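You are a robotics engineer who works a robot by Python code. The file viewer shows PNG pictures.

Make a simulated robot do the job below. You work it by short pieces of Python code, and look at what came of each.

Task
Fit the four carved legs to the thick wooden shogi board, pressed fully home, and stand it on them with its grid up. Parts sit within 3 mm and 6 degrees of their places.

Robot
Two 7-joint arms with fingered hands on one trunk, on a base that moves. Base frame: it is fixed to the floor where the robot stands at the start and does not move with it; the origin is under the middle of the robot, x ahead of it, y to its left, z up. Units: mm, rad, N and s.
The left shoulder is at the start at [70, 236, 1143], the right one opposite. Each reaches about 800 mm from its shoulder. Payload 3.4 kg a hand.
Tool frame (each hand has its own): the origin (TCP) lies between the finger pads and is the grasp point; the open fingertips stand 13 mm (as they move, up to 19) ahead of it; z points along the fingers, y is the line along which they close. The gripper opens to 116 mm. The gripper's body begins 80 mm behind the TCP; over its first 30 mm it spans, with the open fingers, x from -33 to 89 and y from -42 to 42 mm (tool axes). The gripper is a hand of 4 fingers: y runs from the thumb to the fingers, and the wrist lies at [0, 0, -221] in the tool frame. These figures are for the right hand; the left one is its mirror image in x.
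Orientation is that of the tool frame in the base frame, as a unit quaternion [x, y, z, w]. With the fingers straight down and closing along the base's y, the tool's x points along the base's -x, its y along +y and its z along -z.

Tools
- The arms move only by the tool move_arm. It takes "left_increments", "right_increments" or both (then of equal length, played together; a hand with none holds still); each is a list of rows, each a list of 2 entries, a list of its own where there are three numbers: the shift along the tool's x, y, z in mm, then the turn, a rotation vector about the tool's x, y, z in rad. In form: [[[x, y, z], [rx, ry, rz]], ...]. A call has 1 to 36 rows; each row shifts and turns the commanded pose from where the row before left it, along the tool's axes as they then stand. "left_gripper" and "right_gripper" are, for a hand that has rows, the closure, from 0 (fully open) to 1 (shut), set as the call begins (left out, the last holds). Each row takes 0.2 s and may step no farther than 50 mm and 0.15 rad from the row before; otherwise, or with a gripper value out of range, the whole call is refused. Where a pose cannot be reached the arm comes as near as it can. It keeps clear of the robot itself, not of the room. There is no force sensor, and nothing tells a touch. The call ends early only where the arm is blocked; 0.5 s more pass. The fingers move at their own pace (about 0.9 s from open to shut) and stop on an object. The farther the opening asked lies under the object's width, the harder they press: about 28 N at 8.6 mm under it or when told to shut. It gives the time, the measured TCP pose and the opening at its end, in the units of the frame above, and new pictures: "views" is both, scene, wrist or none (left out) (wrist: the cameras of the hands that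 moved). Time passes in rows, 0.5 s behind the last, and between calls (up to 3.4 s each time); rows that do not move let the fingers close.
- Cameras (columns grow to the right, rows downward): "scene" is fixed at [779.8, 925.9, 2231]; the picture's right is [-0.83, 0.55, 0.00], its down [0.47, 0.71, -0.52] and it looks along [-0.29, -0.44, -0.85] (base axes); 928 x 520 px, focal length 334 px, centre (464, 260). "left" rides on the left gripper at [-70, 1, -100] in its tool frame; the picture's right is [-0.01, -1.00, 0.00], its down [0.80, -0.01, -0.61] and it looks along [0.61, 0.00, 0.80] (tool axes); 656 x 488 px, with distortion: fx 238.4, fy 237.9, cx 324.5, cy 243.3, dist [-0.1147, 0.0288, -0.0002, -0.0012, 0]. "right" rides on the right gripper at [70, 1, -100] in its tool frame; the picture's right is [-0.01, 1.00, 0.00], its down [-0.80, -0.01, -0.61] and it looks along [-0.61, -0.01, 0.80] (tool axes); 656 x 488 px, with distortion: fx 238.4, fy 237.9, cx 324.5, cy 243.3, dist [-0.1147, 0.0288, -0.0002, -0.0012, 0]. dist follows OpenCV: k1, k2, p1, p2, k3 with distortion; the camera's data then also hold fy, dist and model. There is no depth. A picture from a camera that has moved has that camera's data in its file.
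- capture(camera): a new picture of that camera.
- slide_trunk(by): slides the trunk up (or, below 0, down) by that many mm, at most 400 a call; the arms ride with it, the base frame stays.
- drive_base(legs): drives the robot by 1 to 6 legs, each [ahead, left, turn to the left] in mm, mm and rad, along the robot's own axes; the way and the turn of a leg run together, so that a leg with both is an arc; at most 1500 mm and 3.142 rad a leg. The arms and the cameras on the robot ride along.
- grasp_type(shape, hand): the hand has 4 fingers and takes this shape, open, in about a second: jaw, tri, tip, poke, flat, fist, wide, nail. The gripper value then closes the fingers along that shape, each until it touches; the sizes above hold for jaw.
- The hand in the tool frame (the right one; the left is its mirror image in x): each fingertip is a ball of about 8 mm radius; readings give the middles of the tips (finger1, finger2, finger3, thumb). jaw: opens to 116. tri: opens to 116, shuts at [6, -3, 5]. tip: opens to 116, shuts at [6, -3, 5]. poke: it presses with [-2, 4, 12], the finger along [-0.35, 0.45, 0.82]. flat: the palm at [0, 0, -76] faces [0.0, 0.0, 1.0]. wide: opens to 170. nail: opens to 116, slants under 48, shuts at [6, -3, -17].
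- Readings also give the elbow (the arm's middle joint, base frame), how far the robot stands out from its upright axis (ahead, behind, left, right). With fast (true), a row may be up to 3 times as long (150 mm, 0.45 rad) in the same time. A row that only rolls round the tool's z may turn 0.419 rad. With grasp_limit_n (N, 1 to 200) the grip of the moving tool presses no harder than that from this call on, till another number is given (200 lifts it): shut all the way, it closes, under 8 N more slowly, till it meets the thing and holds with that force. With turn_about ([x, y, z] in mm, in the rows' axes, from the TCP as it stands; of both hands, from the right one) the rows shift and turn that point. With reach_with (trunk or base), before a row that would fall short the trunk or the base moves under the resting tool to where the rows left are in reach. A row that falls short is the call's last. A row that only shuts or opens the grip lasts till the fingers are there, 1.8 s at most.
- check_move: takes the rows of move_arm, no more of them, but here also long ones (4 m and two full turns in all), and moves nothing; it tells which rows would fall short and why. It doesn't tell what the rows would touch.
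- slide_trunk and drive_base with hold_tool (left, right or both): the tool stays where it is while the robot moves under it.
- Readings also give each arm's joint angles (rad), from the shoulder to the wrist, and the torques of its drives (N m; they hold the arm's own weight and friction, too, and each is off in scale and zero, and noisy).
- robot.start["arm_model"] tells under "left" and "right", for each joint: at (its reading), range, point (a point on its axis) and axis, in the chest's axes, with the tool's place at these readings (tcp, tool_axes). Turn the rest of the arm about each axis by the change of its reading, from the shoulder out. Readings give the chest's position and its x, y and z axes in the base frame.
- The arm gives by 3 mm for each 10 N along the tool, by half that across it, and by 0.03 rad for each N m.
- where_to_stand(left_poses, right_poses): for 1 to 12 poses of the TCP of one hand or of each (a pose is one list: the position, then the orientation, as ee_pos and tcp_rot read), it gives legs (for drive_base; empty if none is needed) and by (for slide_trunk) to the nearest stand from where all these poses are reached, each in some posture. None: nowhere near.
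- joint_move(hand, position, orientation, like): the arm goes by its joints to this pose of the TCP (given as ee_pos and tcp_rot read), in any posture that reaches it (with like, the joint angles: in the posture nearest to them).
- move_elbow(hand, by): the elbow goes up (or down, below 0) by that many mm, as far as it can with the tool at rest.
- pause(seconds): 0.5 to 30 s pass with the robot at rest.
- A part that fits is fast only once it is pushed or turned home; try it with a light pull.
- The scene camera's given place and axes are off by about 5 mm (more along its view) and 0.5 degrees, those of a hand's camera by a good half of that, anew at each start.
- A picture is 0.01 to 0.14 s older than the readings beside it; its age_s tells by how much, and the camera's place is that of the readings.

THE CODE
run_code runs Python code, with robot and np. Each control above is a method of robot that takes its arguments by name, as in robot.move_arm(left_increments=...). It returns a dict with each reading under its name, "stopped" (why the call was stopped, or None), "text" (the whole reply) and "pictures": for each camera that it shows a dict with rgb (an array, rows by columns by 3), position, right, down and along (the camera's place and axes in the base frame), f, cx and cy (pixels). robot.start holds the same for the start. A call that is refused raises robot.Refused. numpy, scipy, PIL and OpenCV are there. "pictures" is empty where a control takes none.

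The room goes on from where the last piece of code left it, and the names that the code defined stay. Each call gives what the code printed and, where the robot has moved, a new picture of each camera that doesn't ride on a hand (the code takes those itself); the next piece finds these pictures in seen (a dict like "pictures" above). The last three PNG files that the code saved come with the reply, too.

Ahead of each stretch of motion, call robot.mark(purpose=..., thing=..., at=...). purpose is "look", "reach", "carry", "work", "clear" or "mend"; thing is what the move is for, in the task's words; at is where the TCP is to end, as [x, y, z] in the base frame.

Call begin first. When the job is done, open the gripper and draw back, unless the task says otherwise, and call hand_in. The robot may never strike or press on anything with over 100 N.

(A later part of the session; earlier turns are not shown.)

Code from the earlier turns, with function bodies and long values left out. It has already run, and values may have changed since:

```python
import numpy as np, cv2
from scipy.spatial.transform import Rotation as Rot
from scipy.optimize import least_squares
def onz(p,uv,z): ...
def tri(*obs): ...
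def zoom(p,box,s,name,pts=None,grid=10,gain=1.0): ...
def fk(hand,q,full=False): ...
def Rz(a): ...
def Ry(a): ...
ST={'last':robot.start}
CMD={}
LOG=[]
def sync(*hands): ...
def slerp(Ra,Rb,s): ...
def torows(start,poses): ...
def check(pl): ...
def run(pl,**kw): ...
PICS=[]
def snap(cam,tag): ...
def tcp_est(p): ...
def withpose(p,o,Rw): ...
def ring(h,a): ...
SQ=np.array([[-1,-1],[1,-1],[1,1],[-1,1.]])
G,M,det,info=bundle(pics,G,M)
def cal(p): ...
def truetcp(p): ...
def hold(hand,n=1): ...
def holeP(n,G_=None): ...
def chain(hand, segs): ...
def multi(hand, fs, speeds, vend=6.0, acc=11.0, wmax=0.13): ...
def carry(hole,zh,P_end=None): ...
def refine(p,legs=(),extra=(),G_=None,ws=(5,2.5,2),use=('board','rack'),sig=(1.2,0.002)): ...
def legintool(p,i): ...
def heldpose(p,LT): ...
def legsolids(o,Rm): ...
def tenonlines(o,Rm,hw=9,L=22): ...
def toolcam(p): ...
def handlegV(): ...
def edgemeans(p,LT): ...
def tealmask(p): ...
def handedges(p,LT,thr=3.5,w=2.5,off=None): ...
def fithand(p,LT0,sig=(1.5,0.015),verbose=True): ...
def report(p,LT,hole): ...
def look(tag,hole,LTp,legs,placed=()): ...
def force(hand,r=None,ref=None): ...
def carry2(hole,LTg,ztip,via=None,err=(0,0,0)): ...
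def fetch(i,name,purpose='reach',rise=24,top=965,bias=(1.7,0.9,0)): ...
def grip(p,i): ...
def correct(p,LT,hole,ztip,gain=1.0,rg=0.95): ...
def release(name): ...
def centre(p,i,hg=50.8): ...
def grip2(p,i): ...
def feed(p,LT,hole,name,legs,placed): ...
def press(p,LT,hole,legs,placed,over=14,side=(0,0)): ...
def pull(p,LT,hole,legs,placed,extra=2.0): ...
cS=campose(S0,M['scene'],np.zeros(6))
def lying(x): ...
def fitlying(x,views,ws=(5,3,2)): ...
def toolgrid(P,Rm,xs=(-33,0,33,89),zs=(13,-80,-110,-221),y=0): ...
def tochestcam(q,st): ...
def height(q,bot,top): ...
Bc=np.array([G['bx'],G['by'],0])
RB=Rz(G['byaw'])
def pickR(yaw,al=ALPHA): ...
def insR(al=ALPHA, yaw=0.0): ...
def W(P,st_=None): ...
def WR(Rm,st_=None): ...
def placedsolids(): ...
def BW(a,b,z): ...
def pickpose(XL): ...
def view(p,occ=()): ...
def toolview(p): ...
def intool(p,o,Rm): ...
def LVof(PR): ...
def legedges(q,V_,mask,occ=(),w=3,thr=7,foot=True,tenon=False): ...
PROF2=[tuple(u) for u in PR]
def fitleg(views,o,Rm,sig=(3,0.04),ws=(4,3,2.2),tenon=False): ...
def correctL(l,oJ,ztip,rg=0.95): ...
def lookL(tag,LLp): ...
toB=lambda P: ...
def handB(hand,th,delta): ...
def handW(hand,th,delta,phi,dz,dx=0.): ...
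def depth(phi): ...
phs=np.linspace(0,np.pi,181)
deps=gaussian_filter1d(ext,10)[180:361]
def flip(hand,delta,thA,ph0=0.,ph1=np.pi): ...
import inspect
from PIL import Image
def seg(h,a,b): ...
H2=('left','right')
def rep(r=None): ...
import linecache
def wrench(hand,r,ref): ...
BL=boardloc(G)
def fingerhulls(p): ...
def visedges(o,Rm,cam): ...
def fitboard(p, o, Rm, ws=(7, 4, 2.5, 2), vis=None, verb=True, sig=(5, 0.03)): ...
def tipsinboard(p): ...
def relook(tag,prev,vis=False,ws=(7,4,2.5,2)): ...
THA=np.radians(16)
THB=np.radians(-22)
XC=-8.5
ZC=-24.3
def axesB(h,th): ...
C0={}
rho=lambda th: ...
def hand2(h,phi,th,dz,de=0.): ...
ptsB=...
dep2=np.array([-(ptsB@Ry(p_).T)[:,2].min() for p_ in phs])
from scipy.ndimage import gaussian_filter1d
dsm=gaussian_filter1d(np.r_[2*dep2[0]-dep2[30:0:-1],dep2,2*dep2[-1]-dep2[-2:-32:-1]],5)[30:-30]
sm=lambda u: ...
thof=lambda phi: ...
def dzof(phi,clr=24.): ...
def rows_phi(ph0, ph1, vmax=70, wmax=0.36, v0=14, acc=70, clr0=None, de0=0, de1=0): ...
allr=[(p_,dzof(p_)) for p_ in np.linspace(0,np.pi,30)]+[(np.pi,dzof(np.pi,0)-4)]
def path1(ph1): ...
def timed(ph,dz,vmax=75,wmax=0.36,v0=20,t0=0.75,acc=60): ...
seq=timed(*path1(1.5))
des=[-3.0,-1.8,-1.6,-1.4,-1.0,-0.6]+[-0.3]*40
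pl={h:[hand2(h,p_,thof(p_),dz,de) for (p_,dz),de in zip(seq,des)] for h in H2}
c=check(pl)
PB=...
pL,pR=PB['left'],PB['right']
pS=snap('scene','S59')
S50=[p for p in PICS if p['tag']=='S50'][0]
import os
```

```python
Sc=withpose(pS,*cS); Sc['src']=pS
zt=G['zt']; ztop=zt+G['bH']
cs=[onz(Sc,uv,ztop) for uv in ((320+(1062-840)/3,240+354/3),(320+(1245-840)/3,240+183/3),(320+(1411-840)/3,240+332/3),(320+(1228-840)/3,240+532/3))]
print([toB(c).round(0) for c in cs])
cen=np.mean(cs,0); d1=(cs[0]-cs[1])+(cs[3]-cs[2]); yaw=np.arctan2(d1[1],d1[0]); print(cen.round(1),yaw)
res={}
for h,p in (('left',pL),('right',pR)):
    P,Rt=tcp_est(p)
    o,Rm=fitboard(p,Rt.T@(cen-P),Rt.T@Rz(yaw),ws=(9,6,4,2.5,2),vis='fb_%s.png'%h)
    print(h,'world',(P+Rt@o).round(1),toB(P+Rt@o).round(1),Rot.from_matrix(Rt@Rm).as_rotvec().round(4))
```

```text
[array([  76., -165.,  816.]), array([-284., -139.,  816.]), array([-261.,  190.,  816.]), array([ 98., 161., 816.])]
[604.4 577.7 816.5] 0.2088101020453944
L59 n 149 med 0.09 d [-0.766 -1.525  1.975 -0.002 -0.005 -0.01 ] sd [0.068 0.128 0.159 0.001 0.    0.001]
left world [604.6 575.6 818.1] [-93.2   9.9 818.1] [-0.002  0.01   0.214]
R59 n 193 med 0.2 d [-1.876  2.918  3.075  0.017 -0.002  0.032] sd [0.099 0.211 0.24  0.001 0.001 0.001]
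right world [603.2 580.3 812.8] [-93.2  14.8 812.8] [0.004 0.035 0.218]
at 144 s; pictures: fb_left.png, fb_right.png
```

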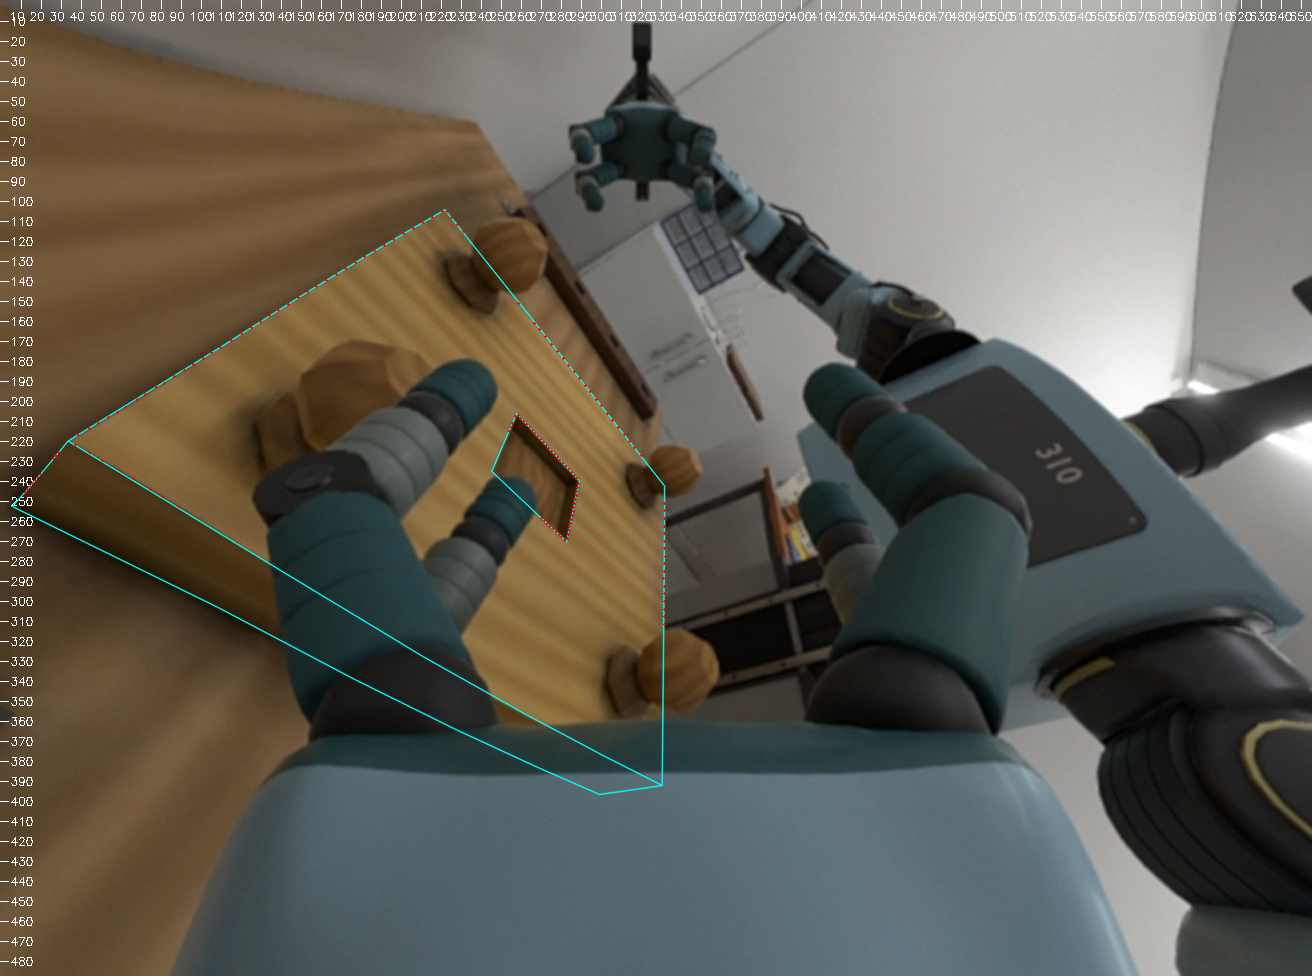

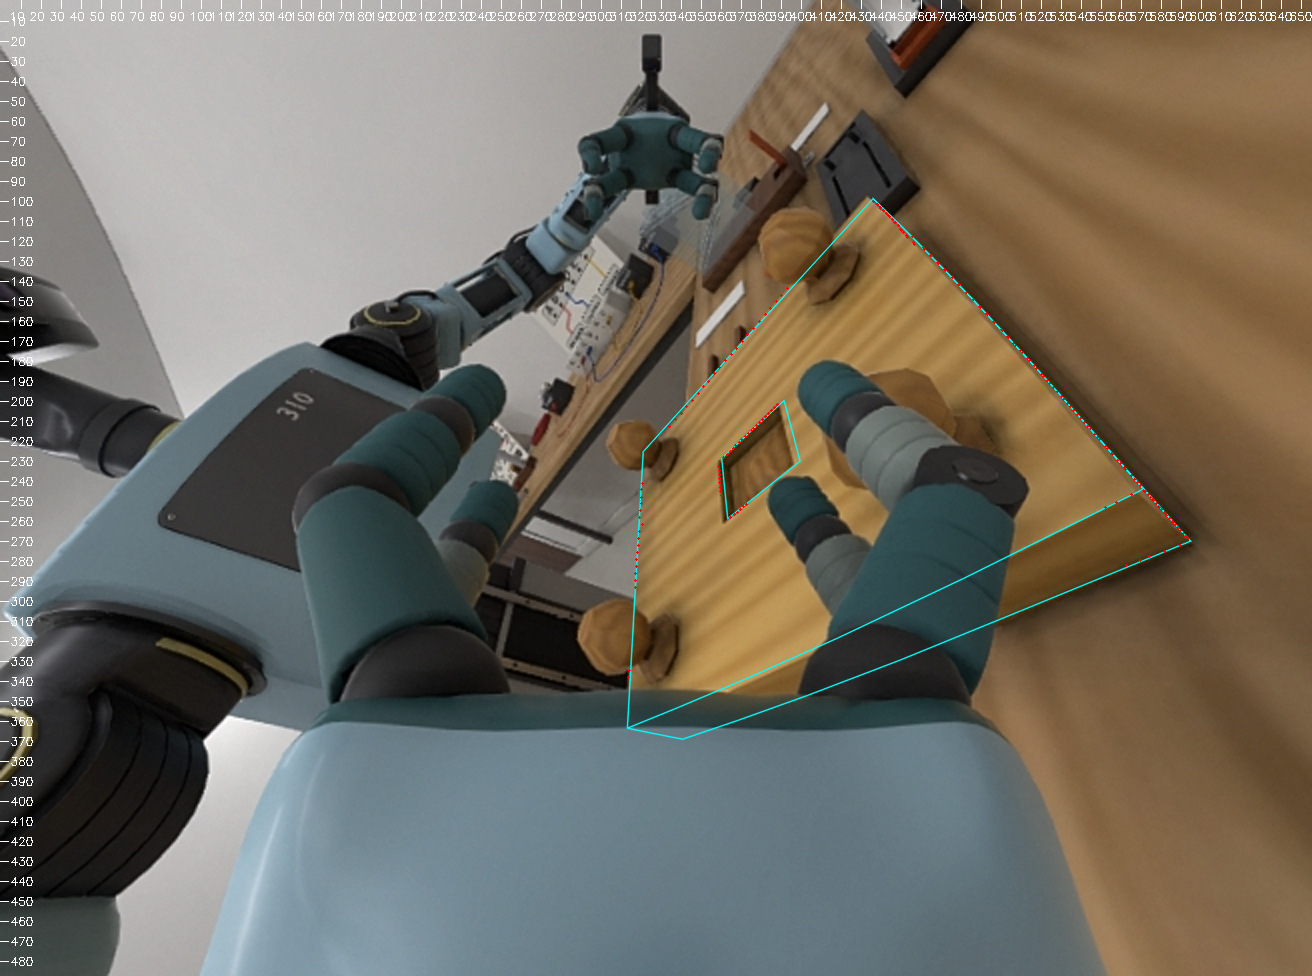

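```python
a=zoom(S50,(465,335,535,415),11,'a.png',gain=1.7); b=zoom(pS,(465,335,535,415),11,'b.png',gain=1.7)
Image.fromarray(np.hstack([np.array(Image.open('a.png')),np.array(Image.open('b.png'))])).save('ab.png')
os.remove('a.png'); os.remove('b.png')
zoom(pR,(310,130,400,240),9,'z1.png',gain=1.7)
for nm,uv in (('front-right corner',(420,252)),('front',(470,308)),('front2',(548,400)),('front3',(600,462)),('back-right',(324,313)),('back',(380,405)),('back2',(448,518))):
    print(nm,onz(Sc,uv,zt).round(0))
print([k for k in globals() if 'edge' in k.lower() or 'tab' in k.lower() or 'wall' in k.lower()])
print(robot.start['text'][:3000] if 'text' in robot.start else robot.start.keys())
```

```text
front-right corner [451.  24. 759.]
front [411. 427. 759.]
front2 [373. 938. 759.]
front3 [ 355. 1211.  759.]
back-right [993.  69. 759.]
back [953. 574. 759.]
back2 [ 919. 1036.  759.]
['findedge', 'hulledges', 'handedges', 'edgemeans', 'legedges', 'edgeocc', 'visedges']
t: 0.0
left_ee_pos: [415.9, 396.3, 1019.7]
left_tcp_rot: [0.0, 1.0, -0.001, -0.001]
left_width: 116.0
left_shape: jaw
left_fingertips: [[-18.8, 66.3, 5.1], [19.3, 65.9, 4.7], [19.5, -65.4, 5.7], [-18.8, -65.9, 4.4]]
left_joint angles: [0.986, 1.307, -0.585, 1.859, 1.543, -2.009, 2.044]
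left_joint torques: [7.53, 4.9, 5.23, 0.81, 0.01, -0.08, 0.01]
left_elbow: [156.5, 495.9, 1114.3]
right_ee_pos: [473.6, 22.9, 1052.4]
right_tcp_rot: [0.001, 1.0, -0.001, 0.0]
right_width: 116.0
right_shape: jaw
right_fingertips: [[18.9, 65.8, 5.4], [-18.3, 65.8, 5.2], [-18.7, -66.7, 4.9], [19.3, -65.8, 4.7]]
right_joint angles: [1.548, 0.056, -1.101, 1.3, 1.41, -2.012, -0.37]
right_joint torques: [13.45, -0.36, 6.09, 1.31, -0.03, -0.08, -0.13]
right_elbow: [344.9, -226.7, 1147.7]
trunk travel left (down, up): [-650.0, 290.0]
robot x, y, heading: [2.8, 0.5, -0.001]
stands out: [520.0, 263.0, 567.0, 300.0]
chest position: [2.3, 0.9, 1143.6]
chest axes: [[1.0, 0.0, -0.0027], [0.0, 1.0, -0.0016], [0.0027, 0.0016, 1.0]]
at 144 s; pictures: ab.png, z1.png
```

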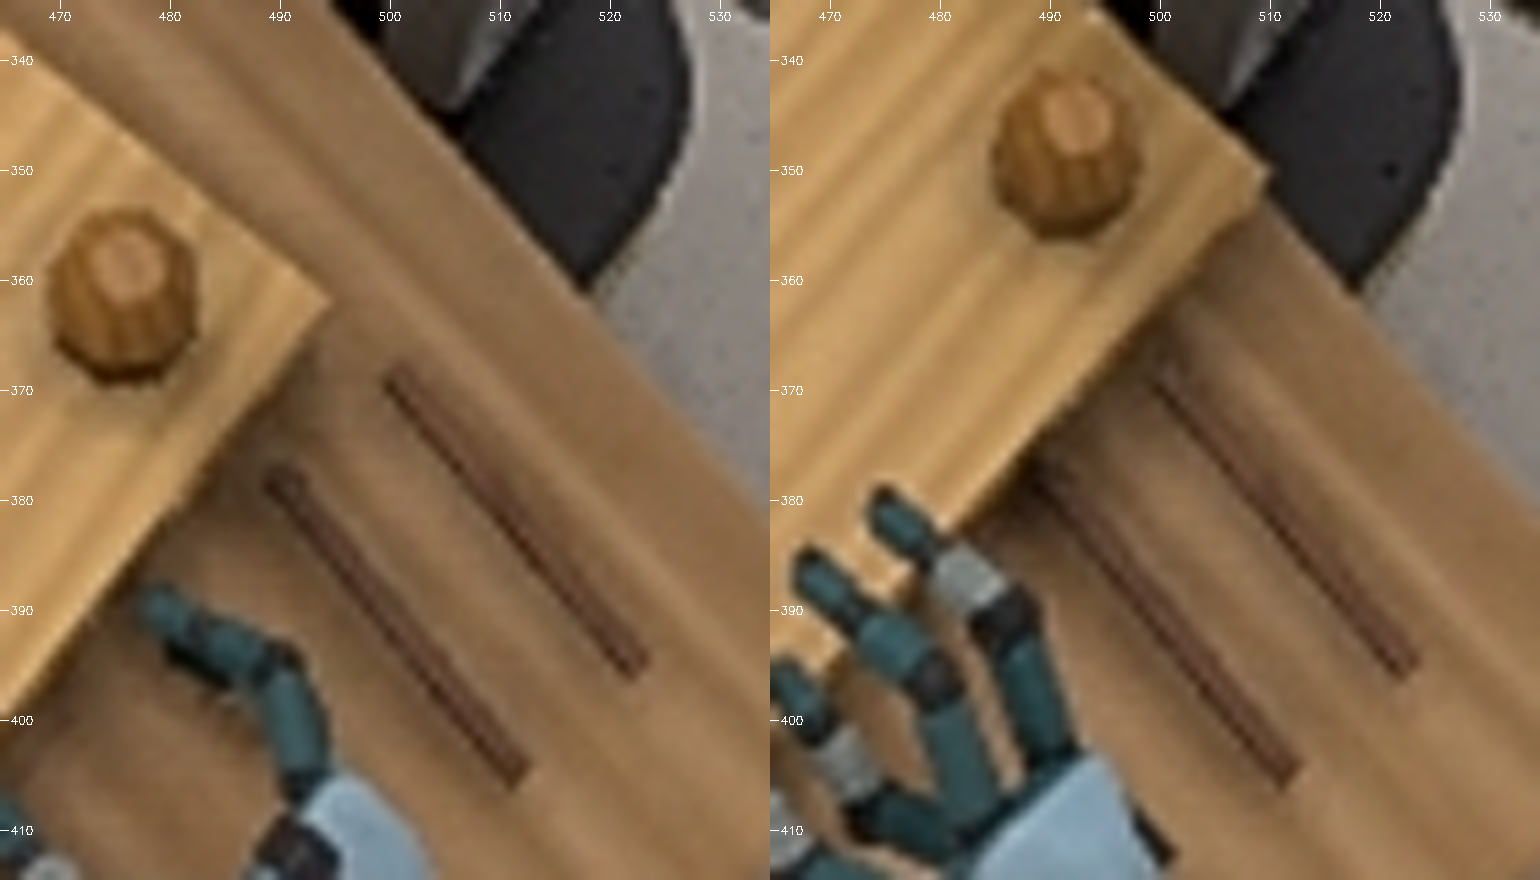

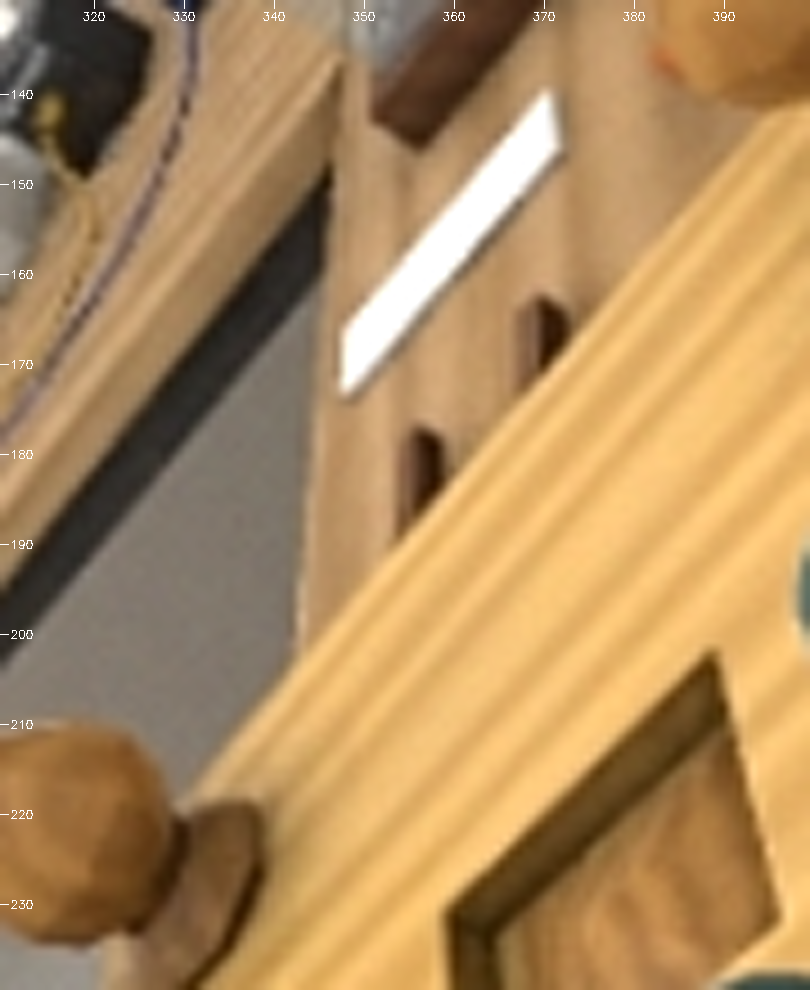

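```python
am=robot.start['arm_model']
for h in H2:
    print(h,[ (np.round(j['range'],2).tolist()) for j in (am[h]['joints'] if 'joints' in am[h] else am[h])] if not isinstance(am[h],dict) or 'joints' in am[h] else am[h])
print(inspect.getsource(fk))
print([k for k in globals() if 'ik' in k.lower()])
q=robot.capture(camera='scene'); print(q.keys()); print(q['text'][:900])
for nm,uv in (('strip1',(489,377.5)),('strip1b',(511.5,405.5)),('strip2',(500,368)),('strip2b',(522.5,395.5))): print(nm,onz(Sc,uv,zt+8).round(0))
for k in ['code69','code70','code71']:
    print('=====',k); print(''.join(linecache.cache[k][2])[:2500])
```

```text
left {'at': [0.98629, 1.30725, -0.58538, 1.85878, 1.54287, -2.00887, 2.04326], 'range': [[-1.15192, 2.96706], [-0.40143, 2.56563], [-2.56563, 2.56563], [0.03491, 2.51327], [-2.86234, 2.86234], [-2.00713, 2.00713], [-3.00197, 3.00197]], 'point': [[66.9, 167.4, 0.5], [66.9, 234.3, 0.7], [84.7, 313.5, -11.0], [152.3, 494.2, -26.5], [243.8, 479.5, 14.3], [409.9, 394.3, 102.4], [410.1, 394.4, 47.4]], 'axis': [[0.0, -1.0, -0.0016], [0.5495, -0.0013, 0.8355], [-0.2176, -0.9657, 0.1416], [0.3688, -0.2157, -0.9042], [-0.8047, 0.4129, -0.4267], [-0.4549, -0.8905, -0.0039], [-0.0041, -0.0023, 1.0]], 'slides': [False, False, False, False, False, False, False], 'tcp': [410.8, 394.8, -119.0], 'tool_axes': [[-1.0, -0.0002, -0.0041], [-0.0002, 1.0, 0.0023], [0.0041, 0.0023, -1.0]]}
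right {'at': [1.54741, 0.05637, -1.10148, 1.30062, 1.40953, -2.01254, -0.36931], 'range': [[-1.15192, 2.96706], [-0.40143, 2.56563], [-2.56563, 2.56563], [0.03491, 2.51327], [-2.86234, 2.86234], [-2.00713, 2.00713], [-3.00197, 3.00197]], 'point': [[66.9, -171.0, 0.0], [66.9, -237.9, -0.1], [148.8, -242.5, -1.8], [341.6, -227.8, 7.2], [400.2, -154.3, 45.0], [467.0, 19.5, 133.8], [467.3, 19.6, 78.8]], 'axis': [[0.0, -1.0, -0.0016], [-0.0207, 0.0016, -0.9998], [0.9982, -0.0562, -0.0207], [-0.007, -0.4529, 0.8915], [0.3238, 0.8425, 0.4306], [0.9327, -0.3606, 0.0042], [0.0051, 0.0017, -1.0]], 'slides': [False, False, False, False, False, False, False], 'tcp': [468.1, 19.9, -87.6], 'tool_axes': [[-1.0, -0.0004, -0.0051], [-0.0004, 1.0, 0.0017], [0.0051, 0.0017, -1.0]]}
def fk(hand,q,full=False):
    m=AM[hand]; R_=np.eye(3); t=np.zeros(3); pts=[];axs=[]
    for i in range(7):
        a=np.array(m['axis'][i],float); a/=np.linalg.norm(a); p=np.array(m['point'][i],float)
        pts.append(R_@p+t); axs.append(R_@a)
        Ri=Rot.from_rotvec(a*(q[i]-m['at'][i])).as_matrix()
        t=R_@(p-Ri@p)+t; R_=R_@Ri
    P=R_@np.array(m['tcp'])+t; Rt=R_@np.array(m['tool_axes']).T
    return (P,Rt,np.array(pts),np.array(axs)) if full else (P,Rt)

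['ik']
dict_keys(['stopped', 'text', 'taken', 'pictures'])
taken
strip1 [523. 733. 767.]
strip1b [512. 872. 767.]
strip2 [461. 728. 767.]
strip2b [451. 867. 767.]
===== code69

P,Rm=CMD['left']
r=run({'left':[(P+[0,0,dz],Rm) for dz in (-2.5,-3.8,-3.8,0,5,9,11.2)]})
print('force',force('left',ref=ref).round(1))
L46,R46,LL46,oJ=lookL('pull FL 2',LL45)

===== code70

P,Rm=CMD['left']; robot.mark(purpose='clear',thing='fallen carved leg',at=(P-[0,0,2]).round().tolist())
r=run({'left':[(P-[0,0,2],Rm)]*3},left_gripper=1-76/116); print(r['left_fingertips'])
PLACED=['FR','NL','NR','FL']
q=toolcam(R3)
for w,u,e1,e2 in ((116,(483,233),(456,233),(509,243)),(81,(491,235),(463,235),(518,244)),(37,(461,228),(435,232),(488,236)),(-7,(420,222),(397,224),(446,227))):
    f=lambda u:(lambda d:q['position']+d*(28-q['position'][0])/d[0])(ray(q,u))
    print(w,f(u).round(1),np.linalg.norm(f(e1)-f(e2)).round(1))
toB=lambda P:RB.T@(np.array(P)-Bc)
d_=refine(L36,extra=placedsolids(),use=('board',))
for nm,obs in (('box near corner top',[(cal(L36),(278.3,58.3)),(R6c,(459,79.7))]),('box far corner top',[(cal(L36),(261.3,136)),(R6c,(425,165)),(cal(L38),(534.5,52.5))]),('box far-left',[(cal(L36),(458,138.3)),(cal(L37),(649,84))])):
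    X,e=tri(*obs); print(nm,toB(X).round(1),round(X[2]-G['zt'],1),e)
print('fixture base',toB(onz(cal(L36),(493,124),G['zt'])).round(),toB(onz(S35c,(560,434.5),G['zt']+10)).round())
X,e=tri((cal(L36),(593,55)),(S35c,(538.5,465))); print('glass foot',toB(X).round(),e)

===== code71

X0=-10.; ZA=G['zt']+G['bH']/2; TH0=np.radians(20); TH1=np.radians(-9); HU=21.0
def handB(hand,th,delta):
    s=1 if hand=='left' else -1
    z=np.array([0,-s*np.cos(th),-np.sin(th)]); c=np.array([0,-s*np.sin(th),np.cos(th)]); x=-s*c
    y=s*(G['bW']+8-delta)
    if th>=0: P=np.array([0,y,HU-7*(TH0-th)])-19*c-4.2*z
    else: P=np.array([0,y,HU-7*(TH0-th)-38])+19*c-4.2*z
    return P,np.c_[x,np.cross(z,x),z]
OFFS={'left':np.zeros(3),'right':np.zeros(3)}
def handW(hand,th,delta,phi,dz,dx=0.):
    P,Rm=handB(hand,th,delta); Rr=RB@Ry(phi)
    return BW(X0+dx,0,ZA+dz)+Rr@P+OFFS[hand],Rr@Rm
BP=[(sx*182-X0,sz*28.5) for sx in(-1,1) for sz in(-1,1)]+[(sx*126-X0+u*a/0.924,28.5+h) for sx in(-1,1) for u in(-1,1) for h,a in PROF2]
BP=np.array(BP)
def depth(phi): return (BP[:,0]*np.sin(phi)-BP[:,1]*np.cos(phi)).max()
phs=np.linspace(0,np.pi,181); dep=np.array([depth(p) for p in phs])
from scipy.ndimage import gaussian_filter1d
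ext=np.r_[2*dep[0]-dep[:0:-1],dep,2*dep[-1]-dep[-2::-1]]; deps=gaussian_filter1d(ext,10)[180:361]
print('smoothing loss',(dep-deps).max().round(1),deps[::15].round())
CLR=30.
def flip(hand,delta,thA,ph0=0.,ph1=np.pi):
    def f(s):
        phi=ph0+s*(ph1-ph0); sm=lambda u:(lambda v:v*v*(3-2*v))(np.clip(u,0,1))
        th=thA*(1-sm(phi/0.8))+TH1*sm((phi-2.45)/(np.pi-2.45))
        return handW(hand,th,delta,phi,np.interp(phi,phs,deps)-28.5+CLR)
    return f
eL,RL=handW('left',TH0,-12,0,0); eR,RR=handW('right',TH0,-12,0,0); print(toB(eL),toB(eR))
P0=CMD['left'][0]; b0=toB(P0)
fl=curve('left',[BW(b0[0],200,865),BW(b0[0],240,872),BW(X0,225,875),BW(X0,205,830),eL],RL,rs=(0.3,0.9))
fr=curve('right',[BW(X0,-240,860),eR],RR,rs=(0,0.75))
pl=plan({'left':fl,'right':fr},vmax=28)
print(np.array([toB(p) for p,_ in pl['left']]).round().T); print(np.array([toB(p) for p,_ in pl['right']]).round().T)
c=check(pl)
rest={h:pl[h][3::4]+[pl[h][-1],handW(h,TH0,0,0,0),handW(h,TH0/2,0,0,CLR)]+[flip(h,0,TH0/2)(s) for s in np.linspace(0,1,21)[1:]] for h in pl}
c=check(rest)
at 144 s; pictures: none, as the robot has not moved
```

```python
# table frame
ed=np.array([[451,24],[411,427],[373,938],[355,1211.]]); k,b_=np.polyfit(ed[:,1],ed[:,0],1); TY=np.arctan(-k); print('table yaw',TY,b_)
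RT=Rz(TY); YC=552.; OT=np.array([k*YC+b_,YC,0])
def TW(a,b,z): return OT+RT@[a,b,0]+[0,0,z]
toT=lambda P:RT.T@(np.array(P)-OT)
print('board now',toT([604.4,577,0]).round(1),'strips',toT([523,733,0]).round(),toT([461,728,0]).round(),'robot',toT([328.8,483.8,0]).round(),'orig',toT(Bc).round(), 'box',toT(BW(57,225,0)).round(),toT(BW(135,208,0)).round(),toT(BW(102,436,0)).round(),'back',toT([953,574,0]).round())
RNG=np.array(am['left']['range'])
def ikp(h,P,Rm,q0,chest,Rc_,qref=None,w=0.02):
    Pl=Rc_.T@(P-chest); Rl=Rc_.T@Rm; qref=q0 if qref is None else qref
    def f(q):
        p,r_=fk(h,q); m=np.minimum(q-RNG[:,0],RNG[:,1]-q)
        return np.r_[(p-Pl),300*Rot.from_matrix(r_@Rl.T).as_rotvec(),w*100*(q-qref),6*np.maximum(0,0.45-m)]
    s=least_squares(f,np.clip(q0,RNG[:,0]+1e-3,RNG[:,1]-1e-3),bounds=(RNG[:,0],RNG[:,1])); p,r_,pts,_=fk(h,s.x,True)
    return s.x,np.linalg.norm(s.fun[:6]),pts[3]
def jawB(h,yaw,x,y):
    # pose in the board frame (origin: centre of the slab, z toward the legs); camera toward -x
    s=1 if h=='left' else -1
    z=np.array([np.sin(yaw),-s*np.cos(yaw),0]); c=np.array([-np.cos(yaw),-s*np.sin(yaw),0]); xx=-s*c
    return np.array([x,s*y,0])-4.7*z,np.c_[xx,np.cross(z,xx),z]
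def tipup(phi,over=80):
    piv=TW(364-over,0,zt); Rr=RT@Ry(phi); return piv+Rr@[-182,0,28.5],Rr
def inW(bp,hp): return bp[0]+bp[1]@hp[0],bp[1]@hp[1]
for D,Hh,yw,yw2 in ((250,1140,0.5,0),(250,1140,0.8,0.0),(250,1140,0.25,0.0),(300,1140,0.5,0.0),(250,1240,0.5,0),(210,1140,0.5,0)):
    print('D',D,'H',Hh,'yaw',yw)
    for h in ('right',):
        q=np.array(ST['last'][h+'_joint angles']); q[6]-=2.6
        ch=TW(-D,0,Hh)
        poses=[inW(tipup(p_),jawB(h,yw,-150,146)) for p_ in (0,0.5,1.0,np.pi/2)]+[inW(tipup(np.pi/2),jawB(h,yw2,0,135))]+[inW((TW(x_,0,z_),RT@Ry(p_)),jawB(h,yw2,0,135)) for p_,x_,z_ in ((2.1,305,965),(2.6,295,935),(np.pi,290,858))]
        for P,Rm in poses:
            q,e,el=ikp(h,P,Rm,q,ch,RT); print('  ',toT(P).round(),q.round(2),round(e,1),el.round())
```

```text
table yaw 0.08013590688773602 449.7001263002372
board now [200.4   9.    0. ] strips [132. 171.   0.] [ 70. 171.   0.] robot [-82. -62.   0.] orig [294.  17.   0.] box [304. 249.   0.] [384. 248.   0.] [305. 465.   0.] back [548. -22.   0.]
D 250 H 1140 yaw 0.5
   [ -50. -150.  788.] [-1.06  0.58  0.03  1.96  2.49 -1.02 -2.42] 0.1 [-118. -388. -138.]
   [   4. -150.  945.] [-0.98  0.35  0.52  2.51  1.95 -1.18 -0.97] 25.7 [-128. -344. -163.]
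   [ 127. -150. 1056.] [-0.65  1.4   0.72  2.36  2.32 -0.81  0.05] 0.1 [  68. -511.  -35.]
   [ 312. -150. 1094.] [-1.15  2.3   1.14  1.28  2.86 -1.21  0.18] 17.8 [ 255. -426.   71.]
   [ 312. -140.  941.] [-1.15  1.93  0.94  1.84  2.86 -0.77  0.03] 174.8 [ 181. -486.   32.]
   [ 305. -140.  965.] [-1.15  1.92  0.98  1.85  2.86 -0.79  0.58] 163.4 [ 178. -487.   32.]
   [ 295. -140.  935.] [-1.15  1.88  0.92  1.89  2.86 -0.77  1.02] 169.1 [ 170. -491.   27.]
   [ 290. -140.  858.] [-1.15  1.86  0.78  1.92  2.86 -0.72  1.44] 196.8 [ 164. -494.   21.]
D 250 H 1140 yaw 0.8
   [ -51. -149.  788.] [-1.15  0.57 -0.11  1.99  2.86 -0.85 -2.83] 5.1 [-134. -382. -121.]
   [   3. -149.  945.] [-1.14  0.29  0.46  2.51  1.92 -0.93 -1.16] 73.4 [-157. -329. -132.]
   [ 127. -149. 1057.] [-0.69  1.48  0.92  2.5   1.92 -0.87  0.58] 0.1 [  78. -512.  -14.]
   [ 312. -149. 1095.] [-1.12  2.43  1.18  1.17  2.63 -1.34  0.34] 0.2 [ 273. -397.   87.]
   [ 312. -140.  941.] [-1.15  1.93  0.94  1.84  2.86 -0.77  0.03] 174.8 [ 181. -486.   32.]
   [ 305. -140.  965.] [-1.15  1.92  0.98  1.85  2.86 -0.79  0.58] 163.4 [ 178. -487.   32.]
   [ 295. -140.  935.] [-1.15  1.88  0.92  1.89  2.86 -0.77  1.02] 169.1 [ 170. -491.   27.]
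   [ 290. -140.  858.] [-1.15  1.86  0.78  1.92  2.86 -0.72  1.44] 196.8 [ 164. -494.   21.]
D 250 H 1140 yaw 0.25
   [ -49. -151.  788.] [-0.89  0.82 -0.09  1.9   2.54 -1.09 -2.37] 0.1 [ -62. -436. -141.]
   [   5. -151.  944.] [-0.94  0.6   0.47  2.44  2.17 -1.17 -1.03] 0.1 [ -94. -403. -150.]
   [ 128. -151. 1055.] [-0.17  1.2   0.19  2.21  2.43 -0.99 -0.16] 0.1 [  79. -495.  -97.]
   [ 312. -151. 1093.] [ 1.02  0.61 -0.46  1.18  2.08 -1.55  0.45] 0.1 [ 278. -383. -100.]
   [ 312. -140.  941.] [ 0.76  0.45 -0.42  0.87  2.17 -1.57 -0.04] 0.0 [ 260. -345. -164.]
   [ 305. -140.  965.] [ 0.74  0.52 -0.47  1.01  2.26 -1.5   0.56] 0.0 [ 250. -363. -162.]
   [ 295. -140.  935.] [ 0.71  0.55 -0.54  1.    2.31 -1.49  0.97] 0.0 [ 243. -367. -167.]
   [ 290. -140.  858.] [ 0.75  0.45 -0.65  0.66  2.34 -1.57  1.26] 0.0 [ 257. -340. -171.]
D 300 H 1140 yaw 0.5
   [ -50. -150.  788.] [-0.9   0.63 -0.03  1.93  2.51 -0.95 -2.33] 0.1 [ -88. -399. -161.]
   [   4. -150.  945.] [-0.9   0.62  0.46  2.51  1.94 -0.92 -0.82] 3.5 [ -85. -408. -155.]
   [ 127. -150. 1056.] [ 0.24  1.01 -0.    2.17  1.94 -1.15  0.27] 0.1 [ 130. -470. -134.]
   [ 312. -150. 1094.] [ 1.36  0.44 -0.62  0.74  1.84 -1.71  0.35] 0.2 [ 321. -338.  -31.]
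   [ 312. -140.  941.] [ 1.12  0.26 -0.49  0.21  2.09 -1.71 -0.26] 11.1 [ 319. -296.  -93.]
   [ 305. -140.  965.] [ 1.11  0.31 -0.58  0.33  2.21 -1.69  0.34] 0.4 [ 315. -307.  -97.]
   [ 295. -140.  935.] [ 1.07  0.32 -0.67  0.31  2.29 -1.69  0.77] 0.6 [ 311. -306. -108.]
   [ 290. -140.  858.] [ 0.99  0.28 -0.73  0.2   2.33 -1.67  1.15] 21.9 [ 303. -295. -128.]
D 250 H 1240 yaw 0.5
   [ -50. -150.  788.] [-0.74  0.51 -0.19  1.48  2.52 -1.16 -2.59] 0.0 [ -74. -366. -198.]
   [   4. -150.  945.] [-1.01  0.39  0.3   2.33  1.89 -1.04 -1.23] 0.1 [-130. -349. -156.]
   [ 127. -150. 1056.] [-0.34  1.02  0.19  2.3   1.92 -0.97 -0.02] 0.1 [  48. -473. -142.]
   [ 312. -150. 1094.] [ 0.91  0.56 -0.44  1.2   1.79 -1.61  0.39] 0.1 [ 271. -372. -126.]
   [ 312. -140.  941.] [ 0.92  0.26 -0.38  0.21  1.99 -1.72 -0.45] 9.5 [ 296. -296. -140.]
   [ 305. -140.  965.] [ 0.82  0.35 -0.48  0.49  2.15 -1.66  0.22] 0.0 [ 276. -318. -159.]
   [ 295. -140.  935.] [ 0.87  0.3  -0.59  0.29  2.21 -1.7   0.57] 0.8 [ 286. -304. -153.]
   [ 290. -140.  858.] [ 0.8   0.27 -0.65  0.2   2.25 -1.65  0.97] 32.8 [ 276. -294. -169.]
D 210 H 1140 yaw 0.5
   [ -50. -150.  788.] [-1.15  0.84 -0.14  1.96  2.86 -0.96 -2.8 ] 1.0 [ -91. -439. -102.]
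   [   4. -150.  945.] [-1.12  0.23  0.56  2.51  2.02 -1.28 -1.14] 38.2 [-159. -314. -136.]
   [ 127. -150. 1056.] [-0.71  1.2   0.83  2.5   2.21 -0.92  0.15] 0.1 [  30. -500.  -73.]
   [ 312. -150. 1094.] [-1.14  2.19  1.14  1.44  2.86 -1.18  0.18] 0.2 [ 235. -446.   64.]
   [ 312. -140.  941.] [-1.15  1.82  0.91  1.94  2.86 -0.78 -0.03] 156.6 [ 157. -497.   20.]
   [ 305. -140.  965.] [-1.15  1.81  0.95  1.95  2.86 -0.8   0.53] 145.5 [ 154. -498.   20.]
   [ 295. -140.  935.] [-1.15  1.78  0.88  1.98  2.86 -0.79  0.96] 150.5 [ 145. -501.   14.]
   [ 290. -140.  858.] [-1.15  1.75  0.73  2.    2.86 -0.75  1.36] 177.3 [ 138. -503.    8.]
at 144 s; pictures: none, as the robot has not moved
```

```python
rob=np.array([328.8,483.8,0.]); hd=0.29
def tomap(D,pose_,dH=0):
    Rm=Rz(hd-TY); return rob+Rm@(pose_[0]-TW(-D,0,dH)),Rm@pose_[1]
def sqB(h,x,e,th=np.radians(18),zc=2.):
    # fingertip press with the lower pair on the side face; board frame (slab centre)
    s,z,c,Rm=axesB(h,th); return np.array([x,s*(G['bW']+9.3-e),zc])+19*c-4.7*z,Rm
bnow=(np.array([604.4,577.,zt+28.5]),Rz(0.212))
def seqfor(h,yw,yw2,xl=262):
    s=1 if h=='left' else -1
    L_=[inW(bnow,sqB(h,-40,-20,zc=70)),inW(bnow,sqB(h,-40,-20)),inW(bnow,sqB(h,-40,0)),inW(tipup(0),sqB(h,-40,0)),inW(tipup(0),sqB(h,-40,-35,zc=25))]
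    P,Rm=inW(tipup(0),jawB(h,yw,-153,215)); L_+=[(P+[0,0,70],slerp(L_[-1][1],Rm,0.8)),(P,Rm)]
    L_+=[inW(tipup(p_),jawB(h,yw,-150,147)) for p_ in np.linspace(0,np.pi/2,9)]
    L_+=[inW(tipup(np.pi/2),jawB(h,a,x_,y_)) for a,x_,y_ in ((yw,-150,160),((yw+yw2)/2,-70,160),(yw2,0,135))]
    L_+=[inW((TW(312+(xl-312)*u,0,zt+np.interp(p_,phs,deps)+20),RT@Ry(p_)),jawB(h,yw2,0,135)) for p_,u in zip(np.linspace(np.pi/2,np.pi,7),np.linspace(0,1,7))]
    L_+=[inW((TW(xl,0,zt+97),RT@Ry(np.pi)),jawB(h,yw2,0,y_)) for y_ in (135,195)]
    return L_
for D,yw,yw2 in ((250,0.2,0),(270,0.2,0),(270,0.2,-0.2),(290,0.2,-0.2),(250,0.1,-0.2),(230,0.1,0),(290,0.35,-0.2)):
    pl={h:[tomap(D,p_) for p_ in seqfor(h,yw,yw2)] for h in H2}
    c=robot.check_move(**{h+'_increments':torows(CMD[h],p) for h,p in pl.items()})
    print(D,yw,yw2,len(pl['left']),'::',c['text'].split('left fingertips')[0][:600])
```

```text
250 0.2 0 28 :: every row is in reach

270 0.2 0 28 :: every row is in reach

270 0.2 -0.2 28 :: every row is in reach

290 0.2 -0.2 28 :: left hand would fall short: row 19 (row 19: the arm is stretched; short by 26.0 mm and 0.07 rad; another posture of the arm reaches the last pose; with reach_with the robot looks for a place from which the rows are in reach)
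right hand would fall short: row 19, 20 (row 19: the arm is stretched; short by 37.0 mm and 0.105 rad; another posture of the arm reaches the last pose; with reach_with the robot looks for a place from which the rows are in reach)

250 0.1 -0.2 28 :: every row is in reach

230 0.1 0 28 :: every row is in reach

290 0.35 -0.2 28 :: left hand would fall short: row 19 (row 19: the arm is stretched; short by 22.0 mm and 0.087 rad; another posture of the arm reaches the last pose; with reach_with the robot looks for a place from which the rows are in reach)
right hand would fall short: row 19, 20 (row 19: the arm is stretched; short by 32.0 mm and 0.122 rad; another posture of the arm reaches the last pose; with reach_with the robot looks for a place from which the rows are in reach)
at 144 s; pictures: scene
```

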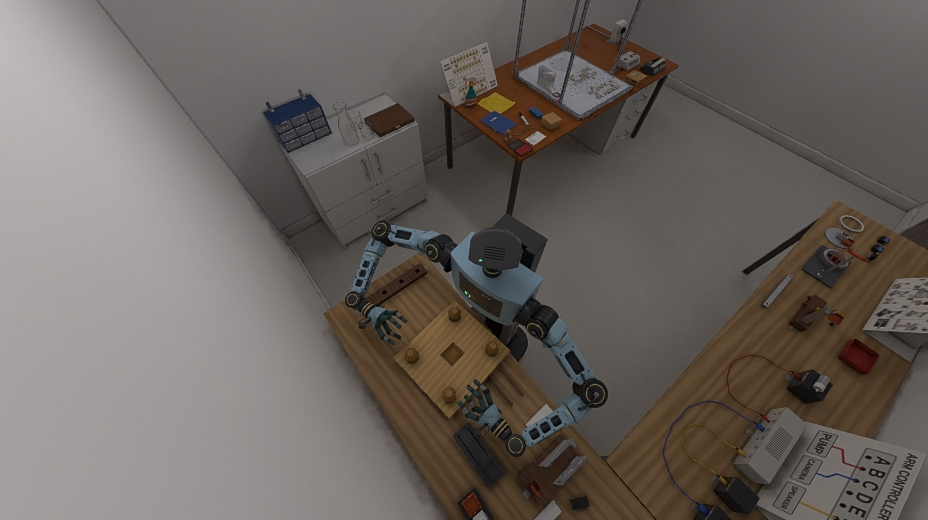

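```python
Lc,Rc_=cal(pL),cal(pR)
X,e=tri((Lc,(1058/2,463/2)),(Rc_,(296/2,406/2))); print('chest plate rel',(Rz(hd).T@(X-rob)).round(),e)
D=248.; tgt=TW(-D,0,0); d=Rz(hd).T@(tgt-rob); print(d,TY-hd)
at=tgt+Rz(TY-hd)@(CMD['right'][0]-rob)
robot.mark(purpose='mend',thing='shogi board (stand back to grip its near end)',at=[float(v) for v in at])
r=robot.drive_base(legs=[[float(d[0]),float(d[1]),float(TY-hd)]]); ST['last']=r; LOG.append(r); print(r['text']); sync()
print(toT([*r['robot x, y, heading'][:2],0]).round(1))
for h in H2: print(h,toT(CMD[h][0]).round(1))
```

```text
chest plate rel [ 127.   39. 1158.] [array([-0.6,  0.3]), array([-0.5, -0.3])]
[-149.684   95.122    0.   ] -0.20986409311226395
t: 146.4
left_ee_pos: [543.3, 753.5, 973.2]
left_tcp_rot: [0.214, 0.695, -0.664, 0.174]
left_width: 77.1
left_shape: jaw
left_fingertips: [[-19.7, 45.8, 4.8], [18.7, 45.6, 5.0], [19.3, -47.6, 4.8], [-17.7, -47.5, 4.6]]
left_joint angles: [0.318, 1.215, -0.578, 1.791, 2.738, -1.272, 0.878]
left_joint torques: [6.53, 7.56, 5.41, 2.74, 0.86, -0.18, -0.03]
left_elbow: [259.7, 1046.4, 1045.7]
right_ee_pos: [568.0, 399.9, 971.9]
right_tcp_rot: [0.681, 0.259, 0.132, -0.672]
right_width: 77.0
right_shape: jaw
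right_fingertips: [[18.7, 45.7, 5.5], [-19.5, 45.8, 5.3], [-19.1, -45.9, 5.2], [17.6, -46.4, 4.3]]
right_joint angles: [0.51, 1.309, -0.843, 1.787, 2.862, -1.246, 0.766]
right_joint torques: [7.28, 7.1, 5.97, 2.07, 0.86, -0.24, -0.14]
right_elbow: [334.6, 69.5, 1067.4]
trunk travel left (down, up): [-646.0, 294.0]
robot x, y, heading: [165.1, 552.9, 0.069]
stands out: [489.0, 263.0, 557.0, 562.0]
chest position: [169.5, 552.0, 1138.5]
chest axes: [[0.9976, 0.0699, -0.0023], [-0.0699, 0.9976, 0.0002], [0.0023, -0.0001, 1.0]]
[-239.4   20.1    0. ]
left [153.6 189.8 973.2]
right [ 149.9 -164.6  971.9]
at 146 s; pictures: scene
```

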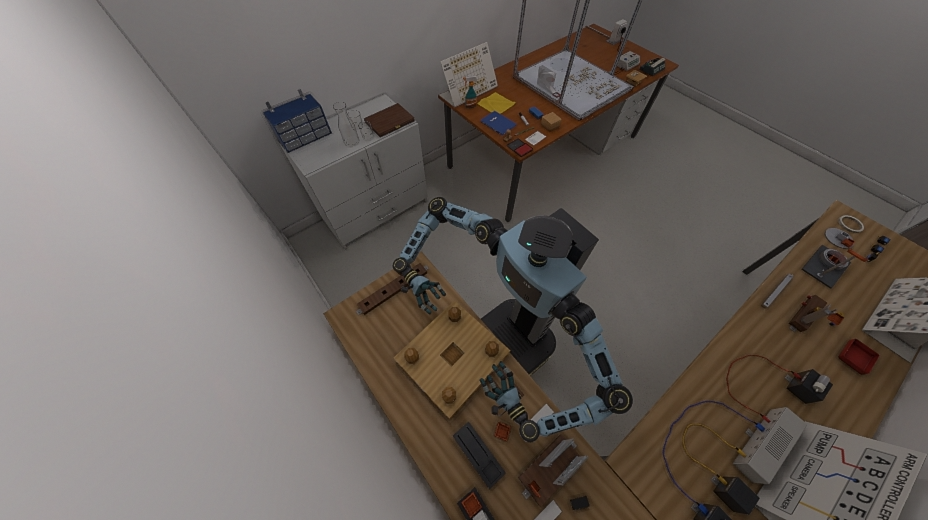

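```python
def lookB(tag,ow,Rw,vis=True,ws=(9,6,4,2.5,2),hands=H2):
    # ow,Rw: expected world pose of the legs' face centre
    out={}
    for h in hands:
        p=snap(h,h[0].upper()+tag); p['poly']=[[(82,488),(120,390),(153,355),(250,345),(400,345),(503,355),(535,390),(573,488)]]
        P,Rt=tcp_est(p); o,Rm=fitboard(p,Rt.T@(ow-P),Rt.T@Rw,ws=ws,vis=('fb_%s.png'%h if vis else None)); out[h]=p
        p['bw']=(P+Rt@o,Rt@Rm)
        print(h,'T',toT(P+Rt@o).round(1),'rot',Rot.from_matrix(RT.T@Rt@Rm).as_rotvec().round(3),'| tcp in board',(-o@Rm).round(1),'tips',tipsinboard(p).round(0).tolist())
    return out
PB=lookB('60',np.array([604.4,577,ztop]),Rz(0.213))
```

```text
L60 n 146 med 0.12 d [-2.815  0.605  3.407  0.    -0.002 -0.002] sd [0.074 0.107 0.141 0.001 0.001 0.001]
left T [202.7   5.2 817.3] rot [-0.001  0.002  0.134] | tcp in board [-23.7 189.  155.7] tips [[15.0, 176.0, 127.0], [-16.0, 185.0, 107.0], [-66.0, 193.0, 186.0], [-35.0, 184.0, 205.0]]
R60 n 158 med 0.06 d [ 1.66   0.138 -1.602  0.002 -0.005  0.002] sd [0.068 0.11  0.13  0.001 0.001 0.001]
right T [202.    7.6 817.4] rot [-0.     0.002  0.138] | tcp in board [ -76.  -163.3  153.3] tips [[-36.0, -162.0, 124.0], [-68.0, -161.0, 104.0], [-116.0, -154.0, 182.0], [-85.0, -156.0, 202.0]]
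at 146 s; pictures: fb_left.png, fb_right.png
```

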